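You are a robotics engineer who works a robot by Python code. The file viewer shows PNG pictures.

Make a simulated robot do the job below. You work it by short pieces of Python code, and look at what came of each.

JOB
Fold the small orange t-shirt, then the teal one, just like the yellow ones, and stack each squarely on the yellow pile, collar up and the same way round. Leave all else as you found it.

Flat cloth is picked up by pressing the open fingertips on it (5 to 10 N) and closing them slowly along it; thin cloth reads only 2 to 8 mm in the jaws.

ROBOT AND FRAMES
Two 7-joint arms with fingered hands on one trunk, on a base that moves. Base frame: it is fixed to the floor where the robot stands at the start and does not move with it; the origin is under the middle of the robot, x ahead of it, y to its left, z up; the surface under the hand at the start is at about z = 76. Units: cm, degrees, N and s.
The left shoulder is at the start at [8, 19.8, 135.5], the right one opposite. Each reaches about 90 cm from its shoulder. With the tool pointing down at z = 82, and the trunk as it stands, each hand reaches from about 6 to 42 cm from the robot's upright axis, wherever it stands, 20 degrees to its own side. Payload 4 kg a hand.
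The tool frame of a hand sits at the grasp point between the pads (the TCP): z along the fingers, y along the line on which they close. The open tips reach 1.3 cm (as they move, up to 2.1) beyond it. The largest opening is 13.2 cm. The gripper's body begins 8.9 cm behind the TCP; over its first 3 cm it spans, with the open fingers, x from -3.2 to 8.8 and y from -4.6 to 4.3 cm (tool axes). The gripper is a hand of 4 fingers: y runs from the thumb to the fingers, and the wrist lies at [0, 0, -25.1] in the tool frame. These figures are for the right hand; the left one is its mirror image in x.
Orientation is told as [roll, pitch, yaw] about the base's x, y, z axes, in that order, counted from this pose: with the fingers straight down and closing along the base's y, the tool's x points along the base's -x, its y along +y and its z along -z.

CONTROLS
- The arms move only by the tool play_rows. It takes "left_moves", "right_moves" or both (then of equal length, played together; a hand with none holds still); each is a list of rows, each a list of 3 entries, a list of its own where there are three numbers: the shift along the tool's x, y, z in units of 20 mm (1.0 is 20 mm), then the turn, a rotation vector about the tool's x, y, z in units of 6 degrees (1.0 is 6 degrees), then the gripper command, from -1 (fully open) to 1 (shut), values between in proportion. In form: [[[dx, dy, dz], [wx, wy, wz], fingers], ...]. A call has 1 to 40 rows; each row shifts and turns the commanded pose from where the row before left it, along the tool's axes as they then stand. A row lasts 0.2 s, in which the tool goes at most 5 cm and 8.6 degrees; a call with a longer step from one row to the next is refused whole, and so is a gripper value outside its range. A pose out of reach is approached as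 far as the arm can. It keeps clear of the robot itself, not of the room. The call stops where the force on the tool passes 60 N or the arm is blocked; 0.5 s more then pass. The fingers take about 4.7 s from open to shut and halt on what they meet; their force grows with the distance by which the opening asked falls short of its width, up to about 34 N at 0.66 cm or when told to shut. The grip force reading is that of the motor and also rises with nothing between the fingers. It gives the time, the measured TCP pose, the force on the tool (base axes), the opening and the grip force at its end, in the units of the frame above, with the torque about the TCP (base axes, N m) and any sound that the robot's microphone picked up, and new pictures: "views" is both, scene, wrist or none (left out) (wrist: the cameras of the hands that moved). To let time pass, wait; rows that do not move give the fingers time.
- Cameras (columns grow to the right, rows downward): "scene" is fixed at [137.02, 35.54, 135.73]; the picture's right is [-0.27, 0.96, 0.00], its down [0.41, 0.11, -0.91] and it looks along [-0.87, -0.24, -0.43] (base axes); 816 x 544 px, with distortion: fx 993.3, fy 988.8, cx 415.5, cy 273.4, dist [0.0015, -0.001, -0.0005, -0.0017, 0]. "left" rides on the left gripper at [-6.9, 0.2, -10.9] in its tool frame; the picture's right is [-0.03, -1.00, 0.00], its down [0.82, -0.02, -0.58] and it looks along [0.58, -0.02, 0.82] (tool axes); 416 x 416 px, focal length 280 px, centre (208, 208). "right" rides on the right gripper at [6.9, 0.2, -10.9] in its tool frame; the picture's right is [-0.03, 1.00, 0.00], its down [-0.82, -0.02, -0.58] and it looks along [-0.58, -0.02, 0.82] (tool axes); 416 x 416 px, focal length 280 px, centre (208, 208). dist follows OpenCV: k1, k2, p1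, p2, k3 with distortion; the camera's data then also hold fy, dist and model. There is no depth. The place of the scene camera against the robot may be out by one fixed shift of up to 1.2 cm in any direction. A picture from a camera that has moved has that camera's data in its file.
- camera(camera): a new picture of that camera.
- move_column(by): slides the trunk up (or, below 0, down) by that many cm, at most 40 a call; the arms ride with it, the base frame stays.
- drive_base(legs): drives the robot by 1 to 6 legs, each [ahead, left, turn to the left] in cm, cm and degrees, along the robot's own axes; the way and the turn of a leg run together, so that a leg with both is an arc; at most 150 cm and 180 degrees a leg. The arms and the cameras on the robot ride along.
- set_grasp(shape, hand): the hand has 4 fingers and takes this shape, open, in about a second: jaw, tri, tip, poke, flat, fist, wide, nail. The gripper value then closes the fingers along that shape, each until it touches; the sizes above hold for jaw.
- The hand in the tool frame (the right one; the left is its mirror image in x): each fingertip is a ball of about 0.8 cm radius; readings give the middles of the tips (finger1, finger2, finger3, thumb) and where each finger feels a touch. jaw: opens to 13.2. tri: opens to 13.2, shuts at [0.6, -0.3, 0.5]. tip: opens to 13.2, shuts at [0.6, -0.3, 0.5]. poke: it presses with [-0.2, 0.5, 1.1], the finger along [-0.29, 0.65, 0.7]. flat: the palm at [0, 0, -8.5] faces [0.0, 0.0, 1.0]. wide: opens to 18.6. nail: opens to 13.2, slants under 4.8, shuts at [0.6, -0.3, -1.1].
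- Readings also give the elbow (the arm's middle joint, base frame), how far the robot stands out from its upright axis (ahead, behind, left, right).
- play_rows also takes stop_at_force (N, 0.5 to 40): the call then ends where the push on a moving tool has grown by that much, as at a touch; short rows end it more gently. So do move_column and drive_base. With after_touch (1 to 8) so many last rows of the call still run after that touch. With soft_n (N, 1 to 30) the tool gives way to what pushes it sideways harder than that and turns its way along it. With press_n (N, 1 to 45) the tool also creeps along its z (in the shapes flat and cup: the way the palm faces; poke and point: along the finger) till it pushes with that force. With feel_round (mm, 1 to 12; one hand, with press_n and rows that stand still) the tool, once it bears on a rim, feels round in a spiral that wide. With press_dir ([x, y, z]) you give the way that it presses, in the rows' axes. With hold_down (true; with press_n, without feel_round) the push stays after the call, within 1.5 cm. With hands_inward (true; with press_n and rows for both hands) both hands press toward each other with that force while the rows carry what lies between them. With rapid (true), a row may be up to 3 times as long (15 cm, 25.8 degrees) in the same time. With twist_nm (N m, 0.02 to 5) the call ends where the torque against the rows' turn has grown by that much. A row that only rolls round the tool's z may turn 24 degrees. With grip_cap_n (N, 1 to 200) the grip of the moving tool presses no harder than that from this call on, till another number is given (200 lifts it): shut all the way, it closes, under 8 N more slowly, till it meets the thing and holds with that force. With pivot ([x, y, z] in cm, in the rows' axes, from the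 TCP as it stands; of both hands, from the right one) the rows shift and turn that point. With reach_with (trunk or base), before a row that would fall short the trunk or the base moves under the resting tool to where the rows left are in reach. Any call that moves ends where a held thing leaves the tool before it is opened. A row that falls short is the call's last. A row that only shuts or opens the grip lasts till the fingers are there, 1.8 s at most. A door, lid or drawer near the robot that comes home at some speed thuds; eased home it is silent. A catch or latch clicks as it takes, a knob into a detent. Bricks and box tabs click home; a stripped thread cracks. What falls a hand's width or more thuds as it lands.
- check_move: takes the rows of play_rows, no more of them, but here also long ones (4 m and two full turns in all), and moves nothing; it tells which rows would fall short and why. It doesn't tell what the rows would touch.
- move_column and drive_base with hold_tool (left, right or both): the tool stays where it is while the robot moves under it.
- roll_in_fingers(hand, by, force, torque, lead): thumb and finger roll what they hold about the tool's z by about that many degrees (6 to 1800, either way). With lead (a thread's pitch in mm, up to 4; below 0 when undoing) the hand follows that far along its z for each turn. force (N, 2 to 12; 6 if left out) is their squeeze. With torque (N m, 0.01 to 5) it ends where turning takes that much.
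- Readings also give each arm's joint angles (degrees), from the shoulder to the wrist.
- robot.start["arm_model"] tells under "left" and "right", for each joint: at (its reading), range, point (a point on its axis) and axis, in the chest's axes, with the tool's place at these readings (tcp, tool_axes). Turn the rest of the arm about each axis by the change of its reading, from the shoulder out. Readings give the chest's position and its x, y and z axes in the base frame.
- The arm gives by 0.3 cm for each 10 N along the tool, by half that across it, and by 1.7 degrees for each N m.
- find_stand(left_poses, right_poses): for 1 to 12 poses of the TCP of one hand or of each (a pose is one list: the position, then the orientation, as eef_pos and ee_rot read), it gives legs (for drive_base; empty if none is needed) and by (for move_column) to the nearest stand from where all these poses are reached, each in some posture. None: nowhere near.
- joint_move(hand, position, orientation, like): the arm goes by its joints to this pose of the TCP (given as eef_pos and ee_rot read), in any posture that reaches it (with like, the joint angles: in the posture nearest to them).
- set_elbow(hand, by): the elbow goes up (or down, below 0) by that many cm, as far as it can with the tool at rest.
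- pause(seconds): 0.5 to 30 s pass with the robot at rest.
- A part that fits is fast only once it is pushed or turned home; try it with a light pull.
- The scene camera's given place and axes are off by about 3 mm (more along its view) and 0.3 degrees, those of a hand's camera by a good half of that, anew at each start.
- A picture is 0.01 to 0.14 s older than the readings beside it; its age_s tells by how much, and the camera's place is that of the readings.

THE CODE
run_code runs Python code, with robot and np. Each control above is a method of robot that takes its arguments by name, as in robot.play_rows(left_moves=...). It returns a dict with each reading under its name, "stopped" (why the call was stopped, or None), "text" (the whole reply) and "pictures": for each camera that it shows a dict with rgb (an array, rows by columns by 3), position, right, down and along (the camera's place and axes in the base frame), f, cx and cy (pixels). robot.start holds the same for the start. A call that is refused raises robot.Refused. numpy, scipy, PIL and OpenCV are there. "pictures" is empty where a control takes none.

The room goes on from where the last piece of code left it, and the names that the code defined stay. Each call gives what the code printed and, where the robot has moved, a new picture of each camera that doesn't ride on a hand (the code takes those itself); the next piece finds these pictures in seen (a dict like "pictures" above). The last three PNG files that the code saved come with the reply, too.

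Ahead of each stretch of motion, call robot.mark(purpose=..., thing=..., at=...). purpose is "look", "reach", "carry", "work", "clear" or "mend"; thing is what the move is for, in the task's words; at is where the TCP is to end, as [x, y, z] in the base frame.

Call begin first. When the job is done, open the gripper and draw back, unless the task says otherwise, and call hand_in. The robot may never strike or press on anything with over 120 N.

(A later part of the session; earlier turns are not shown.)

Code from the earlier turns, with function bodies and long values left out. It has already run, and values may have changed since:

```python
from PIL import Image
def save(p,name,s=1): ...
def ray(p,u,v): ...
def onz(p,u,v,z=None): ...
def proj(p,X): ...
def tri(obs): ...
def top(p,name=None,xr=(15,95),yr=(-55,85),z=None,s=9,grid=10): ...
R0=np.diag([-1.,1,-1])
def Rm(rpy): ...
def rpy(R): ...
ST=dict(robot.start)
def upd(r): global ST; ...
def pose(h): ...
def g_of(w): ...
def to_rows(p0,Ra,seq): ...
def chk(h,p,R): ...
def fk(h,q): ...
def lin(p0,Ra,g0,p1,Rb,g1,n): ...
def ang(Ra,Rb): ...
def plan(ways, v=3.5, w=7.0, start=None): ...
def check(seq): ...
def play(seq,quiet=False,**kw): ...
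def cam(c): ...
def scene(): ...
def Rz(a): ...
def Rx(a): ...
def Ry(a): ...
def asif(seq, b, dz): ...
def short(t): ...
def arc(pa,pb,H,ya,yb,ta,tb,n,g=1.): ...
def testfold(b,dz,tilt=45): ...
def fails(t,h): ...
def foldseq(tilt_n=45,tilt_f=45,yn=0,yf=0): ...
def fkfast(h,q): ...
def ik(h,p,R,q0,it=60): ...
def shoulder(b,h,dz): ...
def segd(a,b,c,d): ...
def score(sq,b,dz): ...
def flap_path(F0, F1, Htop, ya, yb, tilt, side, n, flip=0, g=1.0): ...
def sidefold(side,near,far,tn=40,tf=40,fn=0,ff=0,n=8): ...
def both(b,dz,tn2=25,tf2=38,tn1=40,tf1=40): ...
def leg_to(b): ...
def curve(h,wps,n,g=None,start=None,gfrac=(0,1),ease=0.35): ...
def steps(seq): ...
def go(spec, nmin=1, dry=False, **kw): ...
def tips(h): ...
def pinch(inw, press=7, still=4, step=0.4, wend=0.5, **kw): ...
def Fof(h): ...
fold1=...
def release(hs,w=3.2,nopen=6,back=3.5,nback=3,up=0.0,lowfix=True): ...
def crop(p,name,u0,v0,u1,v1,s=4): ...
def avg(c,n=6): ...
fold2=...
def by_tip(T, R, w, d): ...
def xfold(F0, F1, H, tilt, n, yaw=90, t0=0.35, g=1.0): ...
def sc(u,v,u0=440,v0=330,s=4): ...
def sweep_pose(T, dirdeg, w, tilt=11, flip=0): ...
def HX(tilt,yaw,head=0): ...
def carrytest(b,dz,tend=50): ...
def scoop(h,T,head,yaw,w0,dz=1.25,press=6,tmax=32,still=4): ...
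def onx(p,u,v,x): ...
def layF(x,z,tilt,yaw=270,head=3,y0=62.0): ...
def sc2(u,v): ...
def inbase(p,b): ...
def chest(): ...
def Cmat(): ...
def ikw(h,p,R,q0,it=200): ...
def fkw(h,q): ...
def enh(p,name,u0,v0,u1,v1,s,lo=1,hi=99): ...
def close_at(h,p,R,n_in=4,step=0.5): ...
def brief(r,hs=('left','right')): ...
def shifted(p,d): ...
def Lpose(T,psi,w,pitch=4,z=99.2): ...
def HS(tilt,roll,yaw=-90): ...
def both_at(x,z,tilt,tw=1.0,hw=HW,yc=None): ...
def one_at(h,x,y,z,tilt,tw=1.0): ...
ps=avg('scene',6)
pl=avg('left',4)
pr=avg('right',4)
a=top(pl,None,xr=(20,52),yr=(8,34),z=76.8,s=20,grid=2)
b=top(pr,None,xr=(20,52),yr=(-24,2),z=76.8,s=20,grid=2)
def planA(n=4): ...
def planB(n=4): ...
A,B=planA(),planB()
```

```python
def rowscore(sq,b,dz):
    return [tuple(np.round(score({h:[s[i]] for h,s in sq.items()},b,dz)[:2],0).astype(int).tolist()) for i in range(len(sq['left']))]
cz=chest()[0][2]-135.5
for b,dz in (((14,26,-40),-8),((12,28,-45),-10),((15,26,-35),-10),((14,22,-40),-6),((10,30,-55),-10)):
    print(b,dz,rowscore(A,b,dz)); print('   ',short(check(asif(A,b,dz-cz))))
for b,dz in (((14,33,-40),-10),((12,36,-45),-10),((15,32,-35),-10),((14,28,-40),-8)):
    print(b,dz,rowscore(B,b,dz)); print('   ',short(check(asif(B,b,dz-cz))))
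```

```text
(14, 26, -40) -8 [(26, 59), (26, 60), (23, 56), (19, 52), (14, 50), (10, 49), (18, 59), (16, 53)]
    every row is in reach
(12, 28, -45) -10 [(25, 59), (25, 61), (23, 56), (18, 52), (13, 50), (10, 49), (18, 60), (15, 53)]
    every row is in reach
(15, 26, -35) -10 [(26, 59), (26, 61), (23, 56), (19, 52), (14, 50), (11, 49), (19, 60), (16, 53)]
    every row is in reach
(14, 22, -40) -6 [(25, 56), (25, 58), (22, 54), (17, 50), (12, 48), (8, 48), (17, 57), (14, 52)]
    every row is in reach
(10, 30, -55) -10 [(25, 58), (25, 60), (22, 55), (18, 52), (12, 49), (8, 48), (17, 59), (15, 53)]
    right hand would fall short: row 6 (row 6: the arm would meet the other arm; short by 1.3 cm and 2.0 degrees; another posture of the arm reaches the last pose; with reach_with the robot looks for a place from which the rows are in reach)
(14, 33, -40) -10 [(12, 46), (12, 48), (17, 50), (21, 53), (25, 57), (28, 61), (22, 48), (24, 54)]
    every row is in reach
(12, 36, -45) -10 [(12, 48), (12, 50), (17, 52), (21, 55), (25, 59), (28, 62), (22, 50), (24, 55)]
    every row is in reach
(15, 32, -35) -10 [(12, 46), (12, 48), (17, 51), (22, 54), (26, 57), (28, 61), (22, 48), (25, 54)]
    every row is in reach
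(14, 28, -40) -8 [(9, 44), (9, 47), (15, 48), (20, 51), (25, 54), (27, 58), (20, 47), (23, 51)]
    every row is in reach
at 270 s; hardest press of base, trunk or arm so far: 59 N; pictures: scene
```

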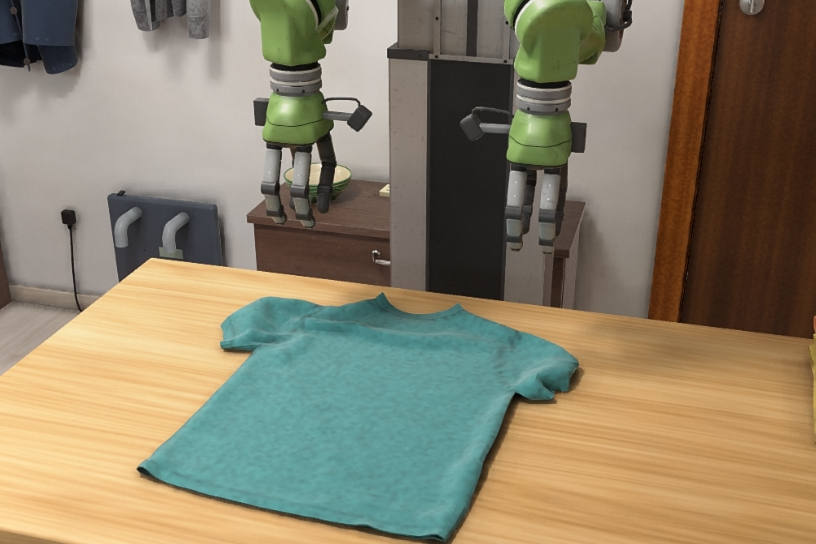

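```python
for u,v in ((390,150),(428,150),(510,270),(543,275),(553,275)): print(u,v,np.round(onx(ps,u,v,-17),1))
def planC(yaw,tilt=28):
    R=Rm((0,0,yaw))
    L=[(np.array([60,4,86.]),Rm((0,0,-180)),0),(np.array([66,4.3,82.]),R,0),(np.array([66,4.3,77.8]),R,0)]+xfold((65,4.3,77.3),(32.5,5.3,80.2),13,tilt,6,yaw=yaw)
    L+=[(np.array([31,5.3,80.]),Ry(10)@R,0),(np.array([23,5.3,80.]),Ry(10)@R,0),(np.array([40,5,88.]),R,0),(np.array([47,4.8,78.]),Ry(13)@R,0),(np.array([49,4.8,78.]),Ry(32)@R,0),(np.array([40,4.8,104.]),R,0)]
    Rr=[(np.array([30,-5,90.]),Rm((0,0,0)),0)]+[(np.array([24,-16,93.]),Rm((0,0,-30)),0)]*(len(L)-1)
    return {'left':L,'right':Rr}
for b,dz in (((13,30,-42),-12),((13,31,-42),-13),((12,32,-45),-14),((14,30,-38),-12),((12,31,-40),-14)):
    print(b,dz,np.round(score(A,b,dz),1),np.round(score(B,b,dz),1))
    print('   A',short(check(asif(A,b,dz-cz)))); print('   B',short(check(asif(B,b,dz-cz))))
    for yaw in (-90,-270): print('   C',yaw,short(check(asif(planC(yaw),b,dz-cz))))
```

```text
390 150 [-17.  -11.9  83. ]
428 150 [-17.   -5.3  83.6]
510 270 [-17.    9.5  63.1]
543 275 [-17.   15.3  62.9]
553 275 [-17.   17.   63.1]
(13, 30, -42) -12 [11.3 61.8 34.7 60.3 16.4] [ 9.9 57.7 35.4 65.2 16.4]
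   A every row is in reach
   B every row is in reach
   C -90 left hand would fall short: row 15 (row 15: joint 3, 6 at its end (1 is at the shoulder); short by 15.7 cm and 18.0 degrees; no clear posture reaches the last pose from here; it does with the base 0.0 cm ahead and 20.0 to the left; it does with the tool turned by [-23.0, -20.0, 0.0] degrees about the base axes; with reach_with the robot looks for a place from which the rows are in reach) | right hand would fall short
   C -270 left hand would fall short: row 15 (row 15: joint 3, 6 at its end (1 is at the shoulder); short by 15.7 cm and 18.0 degrees; no clear posture reaches the last pose from here; it does with the base 0.0 cm ahead and 20.0 to the left; it does with the tool turned by [-23.0, -20.0, 0.0] degrees about the base axes; with reach_with the robot looks for a place from which the rows are in reach) | right hand would fall short
(13, 31, -42) -13 [11.8 62.2 34.5 58.6 16.4] [10.5 58.1 35.2 63.7 16.4]
   A every row is in reach
   B every row is in reach
   C -90 left hand would fall short: row 9, 15 (row 9: the arm would meet the other arm; short by 1.2 cm and 1.0 degrees; no clear posture reaches the last pose from here; it does with the base 0.0 cm ahead and 20.0 to the left; it does with the tool turned by [-23.0, -20.0, 0.0] degrees about the base axes; with reach_with the robot looks for a place from which the rows are in reach) | right hand would fall short: row 1, 2, 
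   C -270 left hand would fall short: row 9, 15 (row 9: the arm would meet the other arm; short by 1.2 cm and 1.0 degrees; no clear posture reaches the last pose from here; it does with the base 0.0 cm ahead and 20.0 to the left; it does with the tool turned by [-23.0, -20.0, 0.0] degrees about the base axes; with reach_with the robot looks for a place from which the rows are in reach) | right hand would fall short: row 1, 2, 
(12, 32, -45) -14 [11.5 62.2 36.3 58.4 16.2] [10.3 58.  36.9 63.4 16.2]
   A every row is in reach
   B every row is in reach
   C -90 left hand would fall short: row 6, 7, 9, 15 (row 6: joint 3, 6 at its end (1 is at the shoulder); short by 1.1 cm and 1.0 degrees; no clear posture reaches the last pose from here; it does with the base -14.1 cm ahead and 14.1 to the left; with reach_with the robot looks for a place from which the rows are in reach) | right hand would fall short: row 1, 2, 3, 4, 5, 6, 7, 8, 9, 10, 11, 12, 13, 14, 15 (row 1: joint 3, 
   C -270 left hand would fall short: row 6, 7, 9, 15 (row 6: joint 3, 6 at its end (1 is at the shoulder); short by 1.1 cm and 1.0 degrees; no clear posture reaches the last pose from here; it does with the base -14.1 cm ahead and 14.1 to the left; with reach_with the robot looks for a place from which the rows are in reach) | right hand would fall short: row 1, 2, 3, 4, 5, 6, 7, 8, 9, 10, 11, 12, 13, 14, 15 (row 1: joint 3, 
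(14, 30, -38) -12 [12.  62.7 32.5 58.5 16.3] [10.7 58.5 33.2 63.6 16.3]
   A every row is in reach
   B every row is in reach
   C -90 left hand would fall short: row 9, 15 (row 9: the arm would meet the other arm; short by 4.7 cm and 5.0 degrees; no clear posture reaches the last pose from here; it does with the base 0.0 cm ahead and 20.0 to the left; with reach_with the robot looks for a place from which the rows are in reach) | right hand would fall short: row 1, 2, 3, 4, 5, 6, 7, 8, 9, 10, 11, 12, 13, 14, 15 (row 1: joint 3, 6 at its end (1 is a
   C -270 left hand would fall short: row 9, 15 (row 9: the arm would meet the other arm; short by 4.9 cm and 5.0 degrees; no clear posture reaches the last pose from here; it does with the base 0.0 cm ahead and 20.0 to the left; with reach_with the robot looks for a place from which the rows are in reach) | right hand would fall short: row 1, 2, 3, 4, 5, 6, 7, 8, 9, 10, 11, 12, 13, 14, 15 (row 1: joint 3, 6 at its end (1 is a
(12, 31, -40) -14 [11.5 63.2 34.4 56.9 14.9] [10.3 59.  35.  61.9 14.9]
   A every row is in reach
   B every row is in reach
   C -90 left hand would fall short: row 9, 15 (row 9: the arm would meet the other arm; short by 1.6 cm and 2.0 degrees; no clear posture reaches the last pose from here; it does with the base 0.0 cm ahead and 20.0 to the left; it does with the tool turned by [-23.0, -19.0, 0.0] degrees about the base axes; with reach_with the robot looks for a place from which the rows are in reach) | right hand would fall short: row 1, 2, 
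   C -270 left hand would fall short: row 9, 15 (row 9: the arm would meet the other arm; short by 1.6 cm and 2.0 degrees; no clear posture reaches the last pose from here; it does with the base 0.0 cm ahead and 20.0 to the left; with reach_with the robot looks for a place from which the rows are in reach) | right hand would fall short: row 1, 2, 3, 4, 5, 6, 7, 8, 9, 10, 11, 12, 13, 14, 15 (row 1: joint 3, 6 at its end (1 is a
at 270 s; hardest press of base, trunk or arm so far: 59 N; pictures: scene
```

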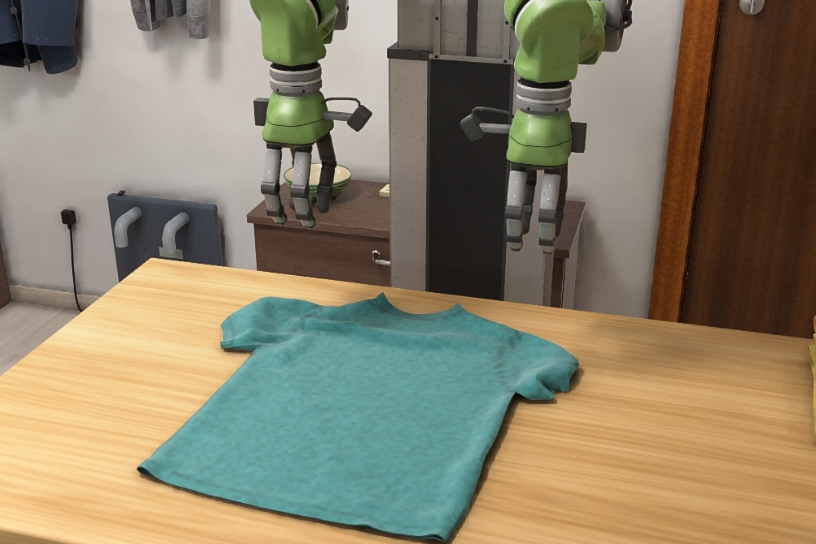

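```python
def flipR(sq): return {'left':sq['left'],'right':[(p,R@Rz(180),g) for p,R,g in sq['right']]}
def planA(n=4):
    L=[(np.array([65,-8.6,81.]),Rm((0,0,180)),0),(np.array([65,-8.6,77.4]),Rm((0,0,180)),0)]+flap_path((65,-7.3,77.1),(65,-2.6,79),2,0,0,30,-1,n,180)
    Rr=[(np.array([37.5,-12.7,81.]),Rm((0,0,0)),0),(np.array([37.5,-12.7,77.4]),Rm((0,0,0)),0)]+flap_path((37.5,-11.3,77.1),(37.3,3.0,79.4),6,0,0,35,-1,n,0)
    L+=[(np.array([65,-3.,78.9]),Rx(11)@R0@Rz(180),0),(np.array([65,6.,78.9]),Rx(11)@R0@Rz(180),0)]
    Rr+=[(np.array([37.5,3.,78.9]),Rx(11)@R0,0),(np.array([37.5,12.,78.9]),Rx(11)@R0,0)]
    return {'left':L,'right':Rr}
A=planA()
for b,dz in (((13.5,27.5,-41),-10),((13.5,29,-41),-11)):
    print(b,dz,rowscore(A,b,dz)); print('  ',short(check(asif(flipR(A),b,dz-cz))))
for b,dz in (((13.5,33.5,-41),-10),((13.5,35,-41),-11)):
    print(b,dz,rowscore(B,b,dz)); print('  ',short(check(asif(flipR(B),b,dz-cz))))
print(leg_to((13.5,27.5,-41)))
```

```text
(13.5, 27.5, -41) -10 [(25, 59), (25, 61), (23, 56), (19, 52), (15, 50), (12, 49), (19, 60), (16, 53)]
   every row is in reach
(13.5, 29, -41) -11 [(25, 60), (25, 61), (23, 57), (20, 53), (16, 50), (13, 49), (19, 60), (17, 54)]
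   every row is in reach
(13.5, 33.5, -41) -10 [(12, 46), (12, 48), (17, 51), (21, 54), (25, 57), (28, 61), (22, 48), (24, 54)]
   every row is in reach
(13.5, 35, -41) -11 [(13, 47), (13, 49), (17, 51), (22, 54), (26, 58), (28, 62), (22, 49), (25, 55)]
   every row is in reach
[12.196224651383698, 32.07325073077372, -40.19999999999999]
at 270 s; hardest press of base, trunk or arm so far: 59 N; pictures: scene
```

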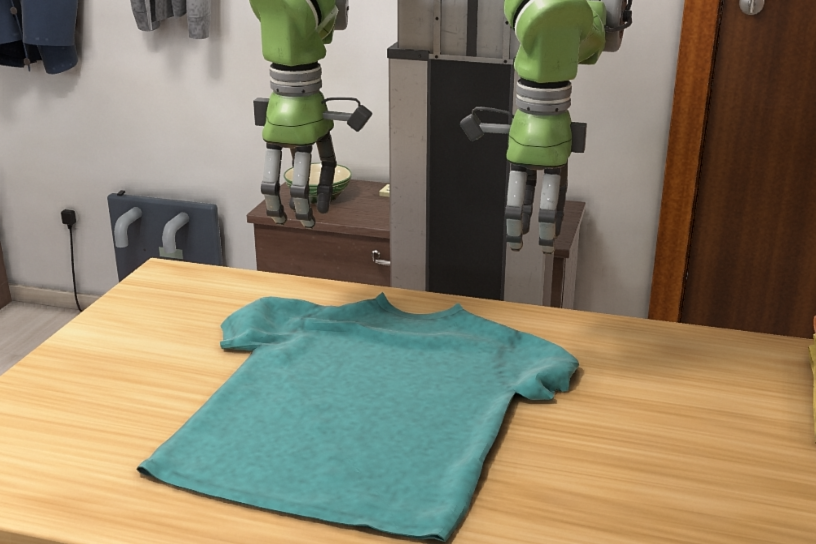

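```python
robot.mark(purpose='reach',thing='teal t-shirt, right side',at=[37.5,-12.7,78.0])
r=upd(robot.drive_base(legs=[leg_to((13.5,27.5,-41))])); brief(r); print(r['stopped'],r['robot x, y, heading'],r['chest position'])
pl1=avg('left',2);pr1=avg('right',2)
if not r['stopped']:
    r=upd(robot.move_column(by=float(125.5-chest()[0][2]))); brief(r); print(r['stopped'],r['chest position'])
a=top(pl1,None,xr=(20,76),yr=(-22,32),z=76.8,s=12,grid=5); b=top(pr1,None,xr=(20,76),yr=(-22,32),z=76.8,s=12,grid=5)
Image.fromarray(np.hstack([a,b])).save('a.png')
```

```text
t 273.0 stopped: stopped in leg 1: the robot was blocked (the scanner: something stands in the base's way); the commanded pose is now the measured one
  left [31.83, 20.94, 90.62] [0.0, 0.0, -90.6] F [0.2, -0.1, -0.8] w 3.21 gf 0.1 q [-1.5, -44.0, 80.6, 69.9, 50.6, -135.3, 53.3] el [1.4, 22.6, 110.61]
  right [31.37, -7.98, 90.7] [-0.2, -0.3, -91.0] F [-0.4, 1.1, 1.9] w 3.18 gf 0.0 q [-17.1, -40.4, 83.2, 62.4, 49.0, -133.3, 65.4] el [1.9, -15.9, 111.4]
stopped in leg 1: the robot was blocked (the scanner: something stands in the base's way); the commanded pose is now the measured one [-8.62, 3.07, -1.8] [-8.22, 3.32, 134.05]
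at 273 s; hardest press of base, trunk or arm so far: 59 N; pictures: scene, a.png
```

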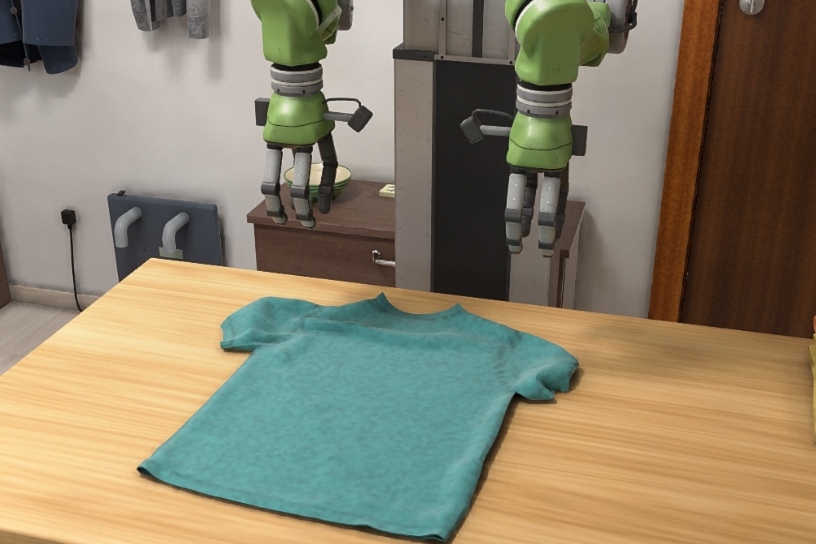

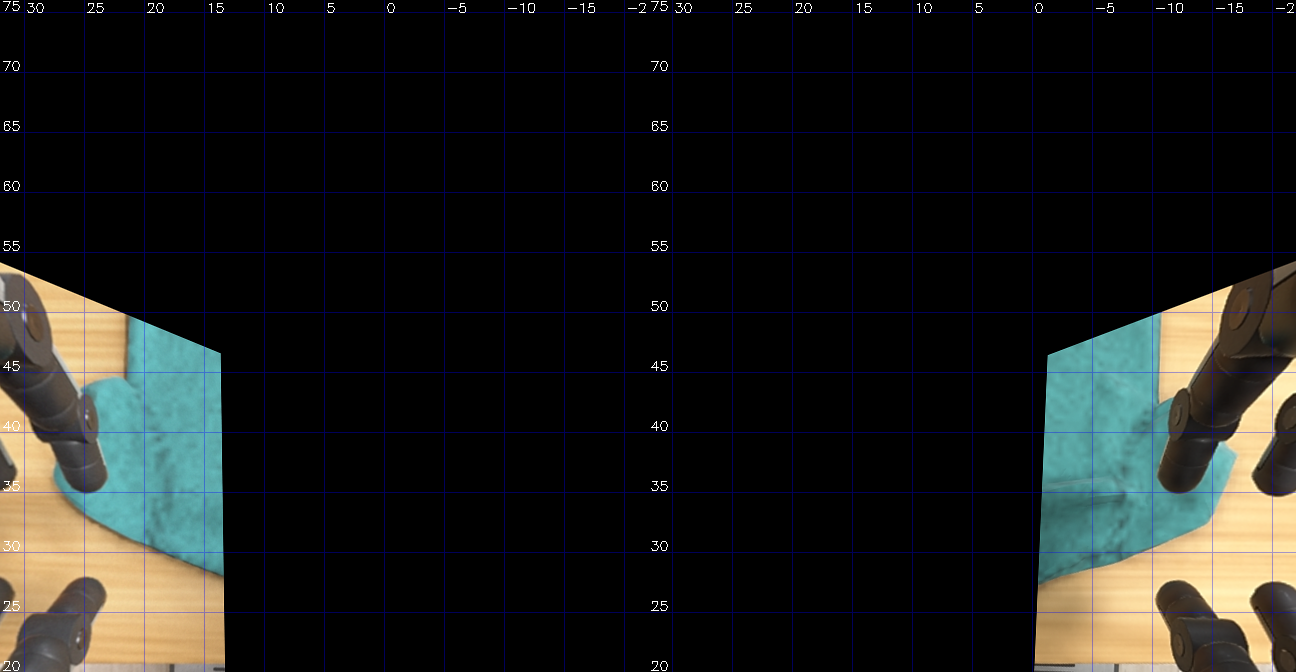

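```python
def leg_ab(c,b):
    th=(b[2]-c[2]+180)%360-180
    d=Rz(-c[2]-th/2)@np.array([b[0]-c[0],b[1]-c[1],0]); k=np.sinc(np.radians(th/2)/np.pi)
    return [float(d[0]/k),float(d[1]/k),float(th)]
c0=ST['robot x, y, heading']; mid=(2.0,8.0,c0[2])
robot.mark(purpose='reach',thing='teal t-shirt, right side',at=[37.5,-12.7,78.0])
r=upd(robot.drive_base(legs=[leg_ab(c0,mid),leg_ab(mid,(13.5,27.5,-41))])); brief(r); print(r['stopped'],r['robot x, y, heading'],r['chest position'])
pl1=avg('left',2);pr1=avg('right',2)
if not r['stopped']:
    r=upd(robot.move_column(by=float(125.5-chest()[0][2]))); brief(r); print(r['stopped'],r['chest position'])
a=top(pl1,None,xr=(20,76),yr=(-22,32),z=76.8,s=12,grid=5); b=top(pr1,None,xr=(20,76),yr=(-22,32),z=76.8,s=12,grid=5)
Image.fromarray(np.hstack([a,b])).save('a.png')
```

```text
t 280.2 stopped: stopped in leg 2: the robot was blocked (the scanner: something stands in the base's way); the commanded pose is now the measured one
  left [54.79, 18.14, 90.62] [-0.1, 0.0, -124.4] F [-1.3, -1.3, -0.4] w 3.21 gf 0.1 q [-1.5, -43.7, 80.5, 69.6, 50.6, -135.3, 53.3] el [30.5, 36.5, 110.6]
  right [38.34, -5.64, 90.68] [-0.2, -0.2, -124.8] F [0.9, 1.6, 3.8] w 3.18 gf 0.0 q [-17.1, -40.1, 83.1, 62.1, 49.0, -133.3, 65.4] el [9.5, 4.1, 111.4]
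stopped in leg 2: the robot was blocked (the scanner: something stands in the base's way); the commanded pose is now the measured one [11.62, 25.97, -35.5] [11.58, 25.82, 134.04]
at 280 s; hardest press of base, trunk or arm so far: 59 N; pictures: scene, a.png
```

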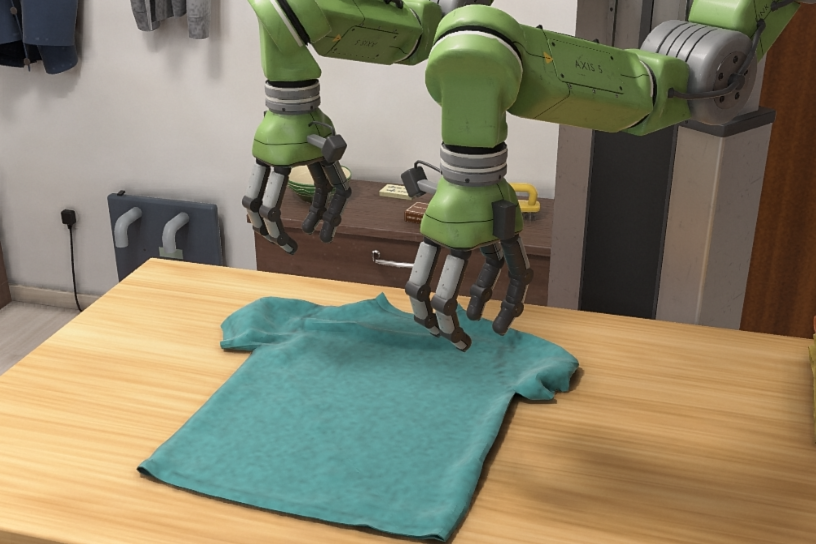

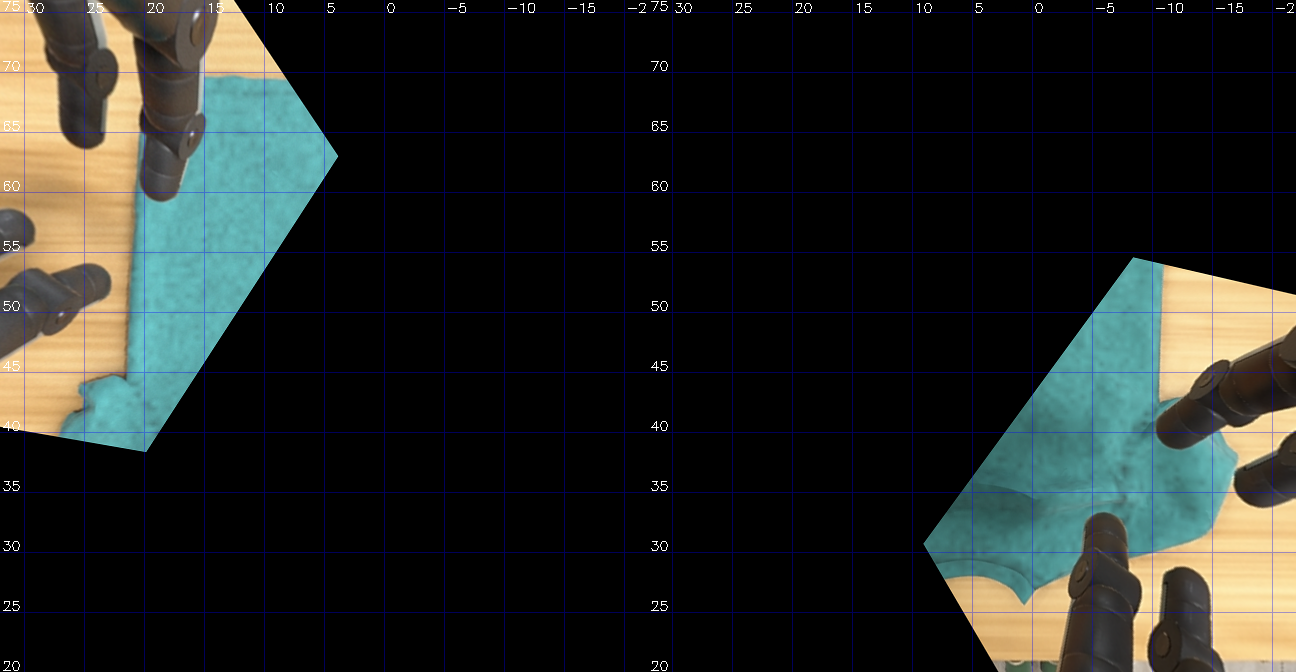

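```python
b=tuple(ST['robot x, y, heading']); cz=chest()[0][2]-135.5
for dz in (-10,-12,-14):
    print(dz,rowscore(A,b,dz)); print('  ',short(check(asif(flipR(A),b,dz-cz))))
for b2,dz in (((10.5,31,-40),-12),((10.5,33,-42),-12),((10.5,35,-45),-13),((11,32,-35.5),-13)):
    print(b2,dz,rowscore(B,b2,dz)); print('  ',short(check(asif(flipR(B),b2,dz-cz))))
save(pr1,'b.png',2)
```

```text
-10 [(24, 61), (24, 62), (22, 58), (18, 54), (14, 52), (11, 51), (18, 61), (15, 55)]
   every row is in reach
-12 [(24, 61), (24, 62), (22, 57), (18, 54), (14, 51), (11, 50), (18, 61), (15, 54)]
   every row is in reach
-14 [(24, 60), (24, 61), (22, 57), (18, 53), (14, 50), (11, 49), (18, 60), (15, 54)]
   every row is in reach
(10.5, 31, -40) -12 [(10, 47), (10, 49), (15, 51), (20, 54), (24, 57), (27, 61), (20, 49), (23, 54)]
   every row is in reach
(10.5, 33, -42) -12 [(11, 47), (11, 49), (15, 51), (20, 54), (25, 58), (27, 61), (21, 49), (24, 54)]
   every row is in reach
(10.5, 35, -45) -13 [(11, 47), (11, 49), (16, 51), (21, 54), (25, 58), (27, 61), (21, 49), (24, 54)]
   every row is in reach
(11, 32, -35.5) -13 [(11, 48), (11, 50), (16, 52), (21, 55), (25, 59), (27, 62), (21, 50), (24, 55)]
   every row is in reach
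at 280 s; hardest press of base, trunk or arm so far: 59 N; pictures: scene, b.png
```

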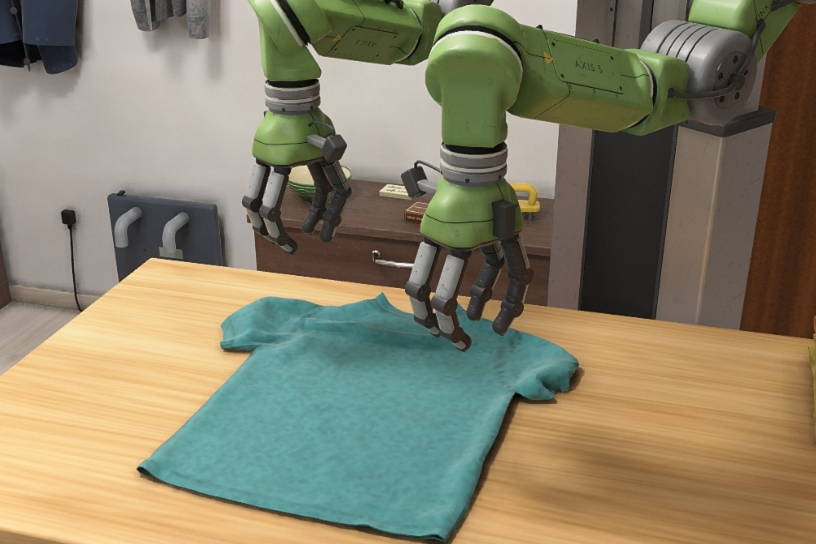

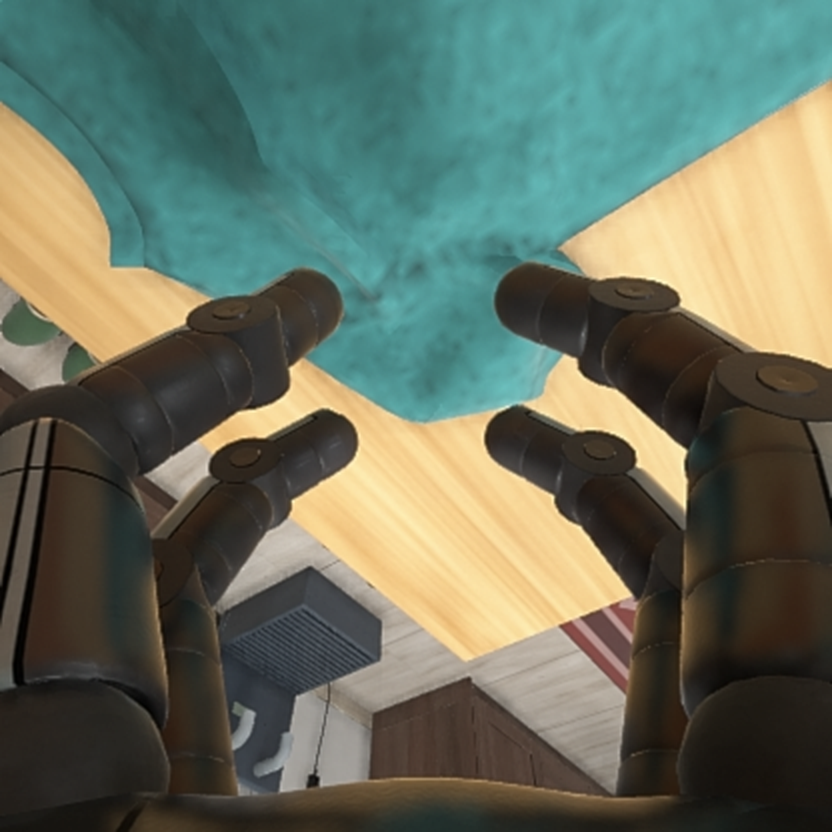

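```python
robot.mark(purpose='reach',thing='teal t-shirt, right side',at=[37.5,-12.7,78.0])
r=upd(robot.move_column(by=-9.0)); print(r['stopped'],r['chest position'])
if not r['stopped']:
    r=go({'left':([((61,4,83),(0,0,-155)),((64.8,-8.5,81.2),(0,0,-180))],None),'right':([((37.5,-12.6,81.5),(0,0,-180))],g_of(3.4))})
    pl=avg('left',2);pr=avg('right',2)
    Image.fromarray(np.hstack([pl['rgb'],pr['rgb']])).resize((1664,832),Image.BICUBIC).save('a.png')
    a=top(pl,None,xr=(54,76),yr=(-19,3),z=76.8,s=30,grid=2); b=top(pr,None,xr=(24,46),yr=(-22,0),z=77,s=30,grid=2)
    Image.fromarray(np.hstack([a,b])).save('b.png')
```

```text
None [11.57, 25.84, 125.24]
t 284.0 stopped: None
  left [64.75, -8.54, 81.17] [-0.2, 0.1, 179.9] F [0.2, -1.0, 0.0] w 3.21 gf 0.1 q [-16.9, 37.0, 29.6, 27.4, 38.0, -115.3, 0.7] el [45.9, 15.9, 107.9]
  right [37.54, -12.59, 81.57] [0.3, -0.1, 179.9] F [1.3, 0.9, 1.4] w 3.3 gf 0.0 q [-6.2, -38.4, 90.2, 50.4, 45.1, -127.6, 106.0] el [10.8, 2.7, 103.9]
at 284 s; hardest press of base, trunk or arm so far: 59 N; pictures: scene, a.png, b.png
```

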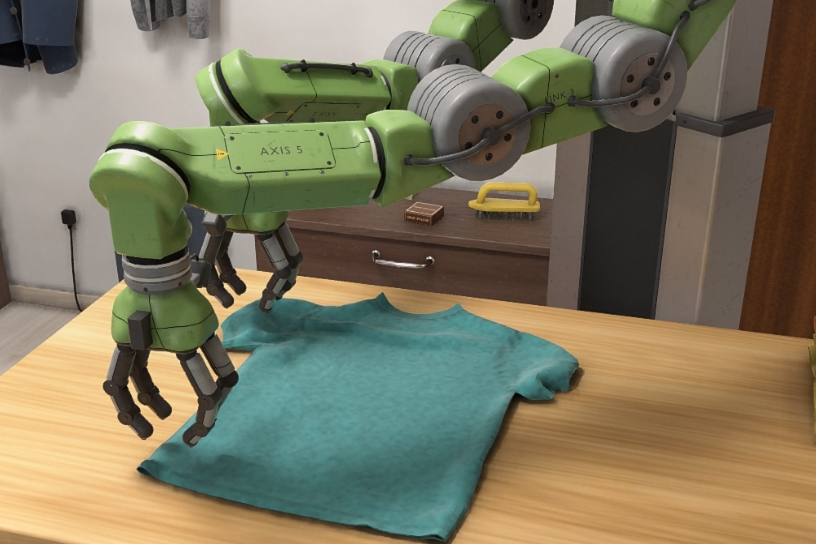

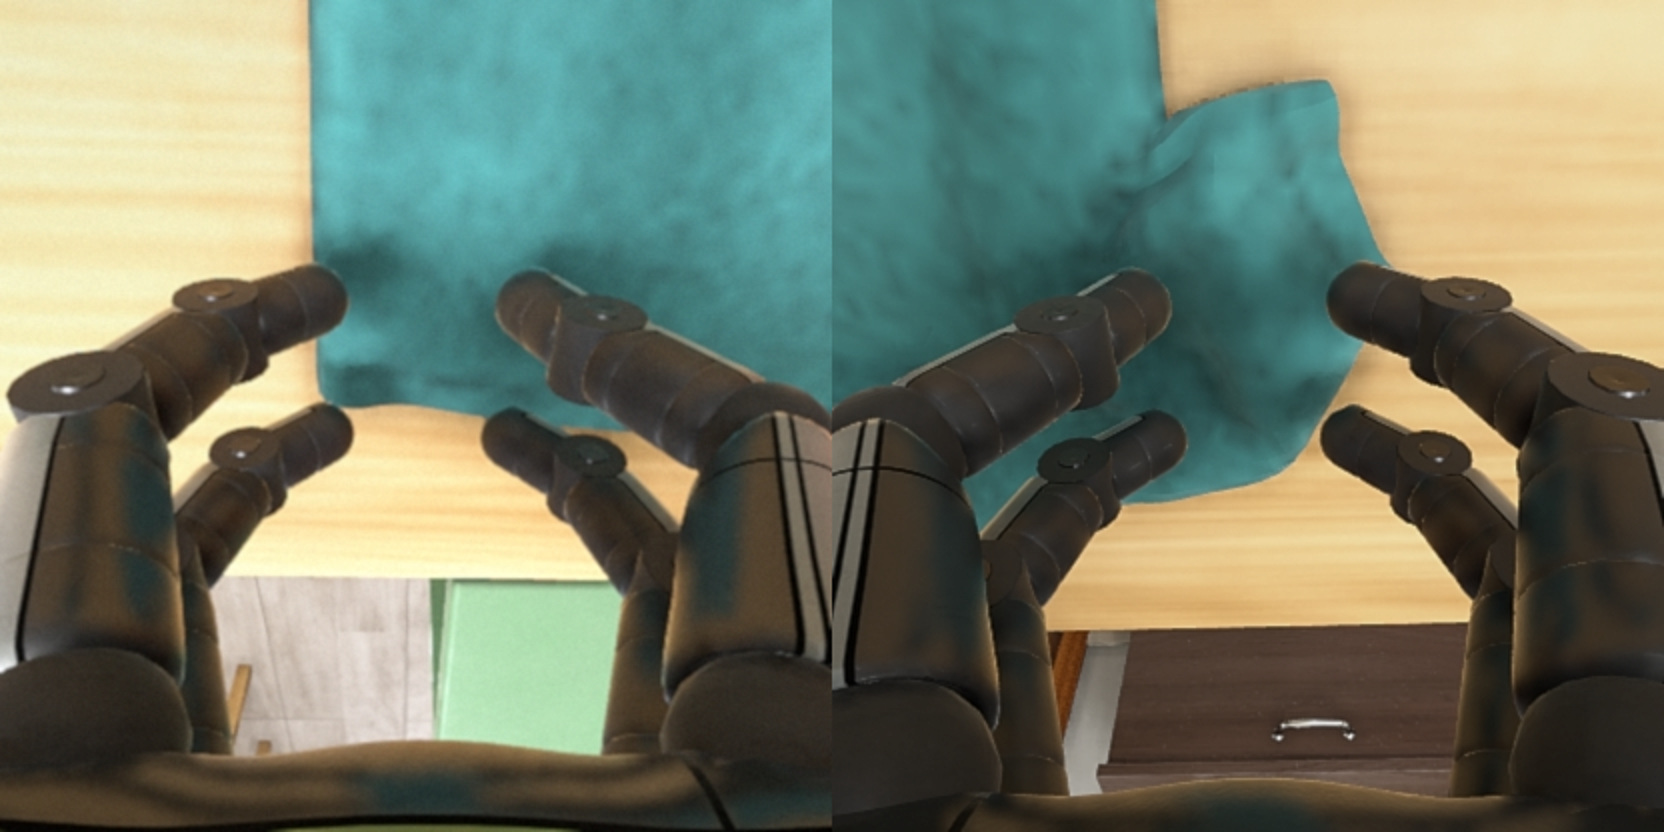

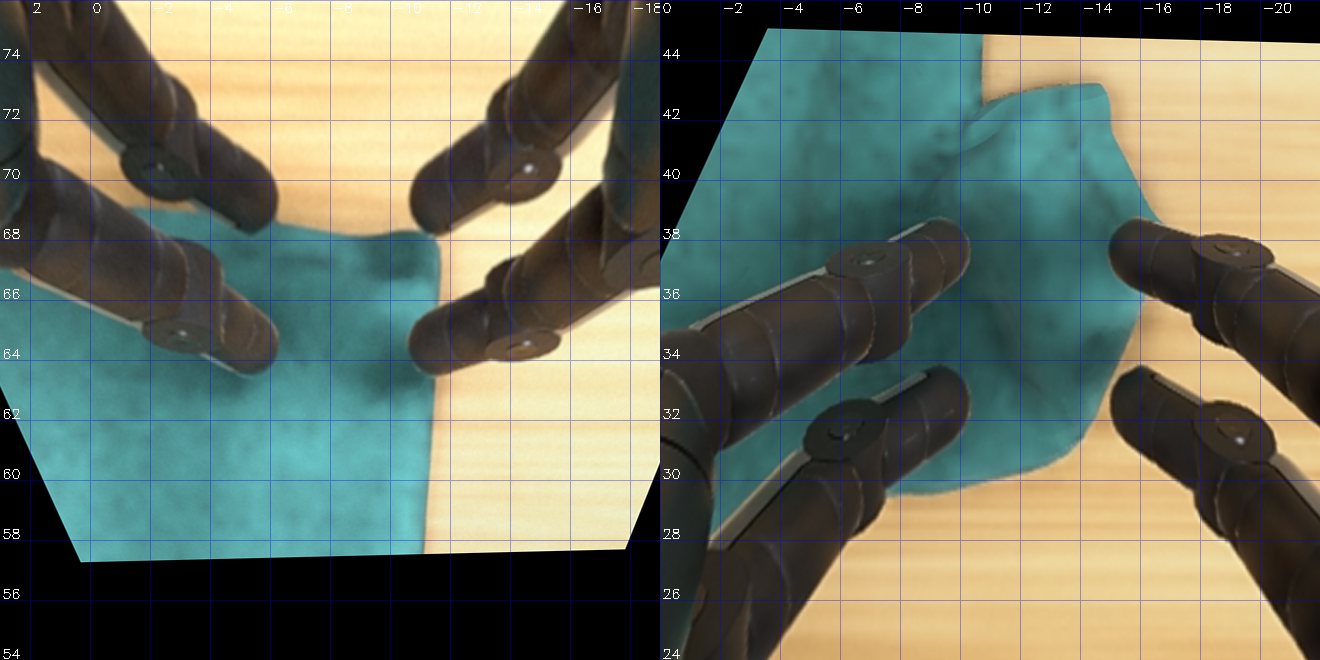

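```python
robot.mark(purpose='reach',thing='teal t-shirt, right side',at=[37.5,-11.3,77.5])
r=go({'left':([((65.0,-8.5,78.0),(0,0,180))],None),'right':([((37.5,-12.65,78.0),(0,0,180))],None)},nmin=4)
if r and not r['stopped']:
    r=pinch({'left':(0,1,0),'right':(0,1,0)},press=7.5)
    pl=avg('left',2);pr=avg('right',2)
    Image.fromarray(np.hstack([pl['rgb'],pr['rgb']])).resize((1664,832),Image.BICUBIC).save('a.png')
    s1=avg('scene',3); top(s1,'c.png',xr=(20,76),yr=(-24,32),z=76.6,s=15,grid=5)
```

```text
t 286.1 stopped: None
  left [65.11, -8.46, 78.05] [-0.1, 0.1, 180.0] F [0.0, -0.3, -0.1] w 3.21 gf 0.1 q [-16.5, 39.4, 23.5, 26.5, 34.6, -108.5, -3.1] el [46.2, 15.81, 107.3]
  right [37.47, -12.53, 77.94] [-0.1, 0.2, 180.0] F [1.1, 0.9, 2.9] w 3.33 gf 0.1 q [-5.9, -36.9, 84.2, 50.6, 41.6, -121.0, 101.8] el [10.5, 2.8, 102.5]
t 289.2 stopped: None
  left [65.11, -7.31, 77.2] [0.1, 0.2, 180.0] F [-0.5, -4.3, 7.1] w 1.62 gf 33.8 q [-15.7, 36.1, 25.2, 28.3, 34.7, -108.5, -3.9] el [45.9, 16.7, 106.2]
  right [37.52, -11.29, 77.25] [0.0, 0.4, -180.0] F [-1.1, -2.0, 7.8] w 1.35 gf 33.6 q [-7.8, -38.0, 83.7, 51.4, 40.6, -119.2, 102.6] el [10.2, 3.2, 102.3]
at 289 s; hardest press of base, trunk or arm so far: 59 N; pictures: scene, a.png, c.png
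```

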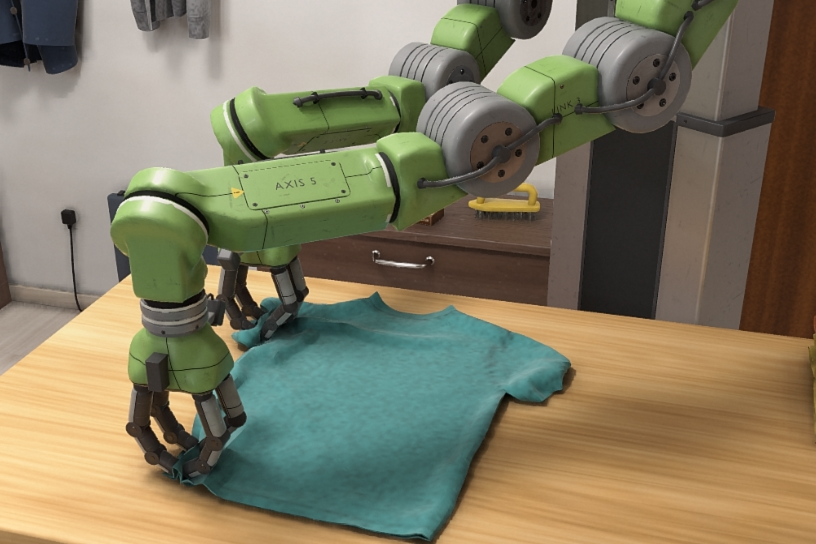

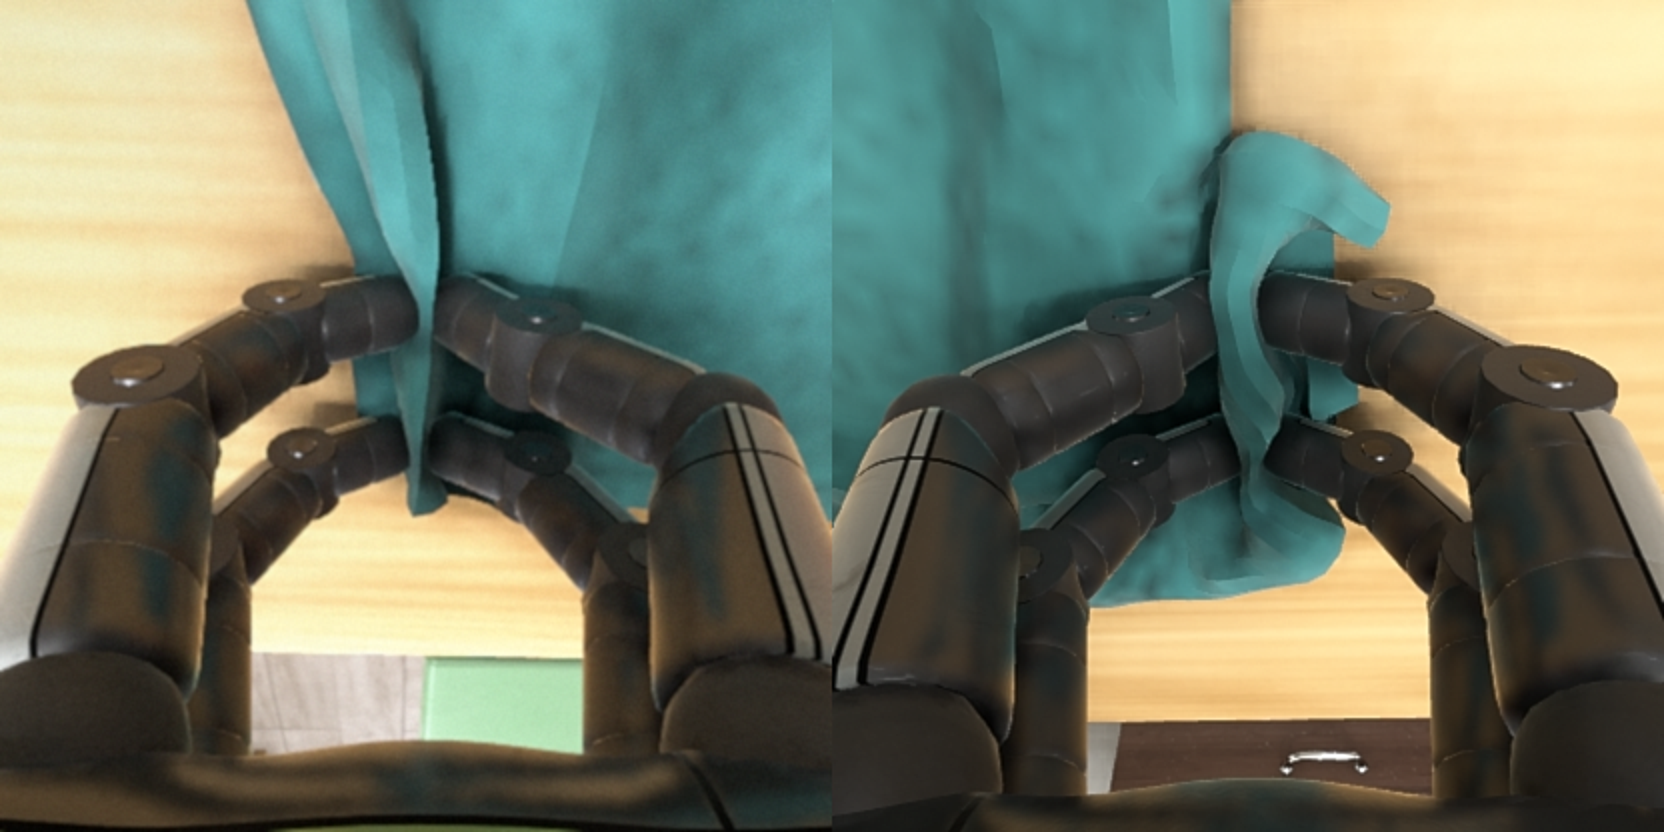

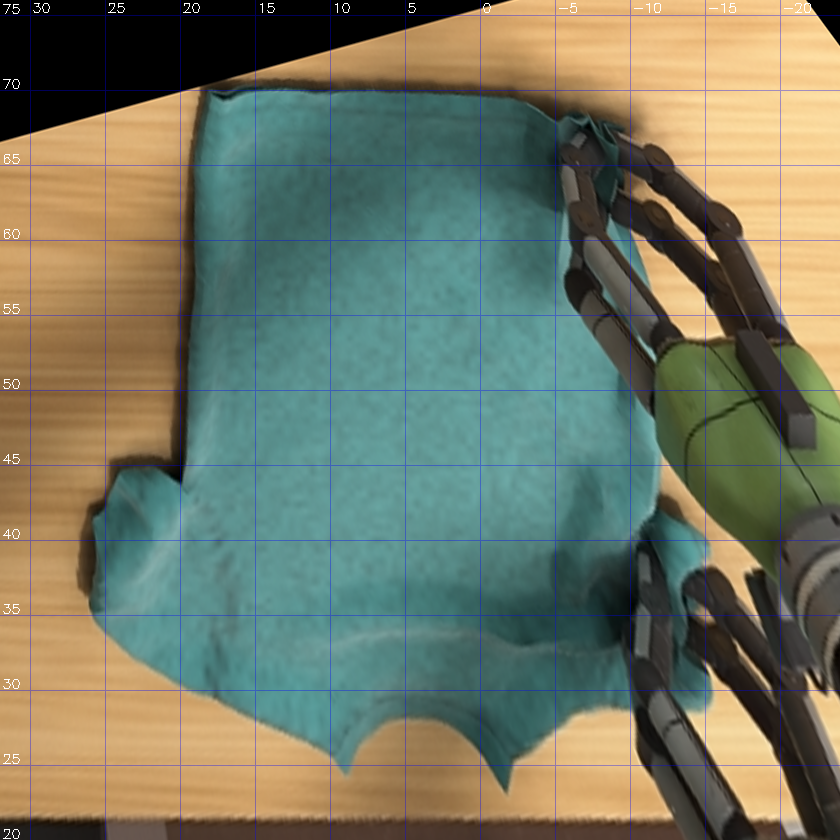

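```python
FN0=pose('right')[0]*[1,1,0]+[0,0,77.1]; FF0=pose('left')[0]*[1,1,0]+[0,0,77.1]
fa={'right':flap_path(FN0,(37.3,1.5,79.4),5.2,0,0,35,-1,14,180),'left':flap_path(FF0,(65.2,-4.4,78.8),1.0,0,0,38,-1,14,180)}
t=check(fa); print(steps(fa),short(t))
def shots(xr=(20,76),yr=(-18,30),z=76.8):
    global pl,pr,s1
    pl=avg('left',2);pr=avg('right',2)
    Image.fromarray(np.hstack([pl['rgb'],pr['rgb']])).resize((1664,832),Image.BICUBIC).save('a.png')
    s1=avg('scene',3); top(s1,'c.png',xr=xr,yr=yr,z=z,s=16,grid=5)
if 'every row' in t:
    robot.mark(purpose='work',thing='teal t-shirt, fold the right side',at=[37.3,1.8,79.8])
    r=play(fa); shots()
    crop(s1,'b.png',130,270,450,520,3.5)
```

```text
{'right': (np.float64(1.61), np.float64(2.53), 14), 'left': (np.float64(0.68), np.float64(2.71), 14)} every row is in reach
t 293.2 stopped: None
  right [37.22, 1.88, 79.53] [34.5, -0.1, -179.7] F [1.7, 0.9, 2.7] w 1.32 gf 34.3 q [-55.4, -42.5, 80.4, 57.0, 15.2, -132.7, 152.3] el [8.1, 5.8, 101.3]
  left [65.16, -3.88, 78.68] [37.8, -0.1, -179.8] F [-1.3, 0.0, -1.1] w 1.47 gf 34.2 q [-0.2, -1.9, 42.6, 58.0, 57.7, -91.0, -28.3] el [40.1, 29.6, 97.6]
at 293 s; hardest press of base, trunk or arm so far: 59 N; pictures: scene, a.png, c.png, b.png
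```

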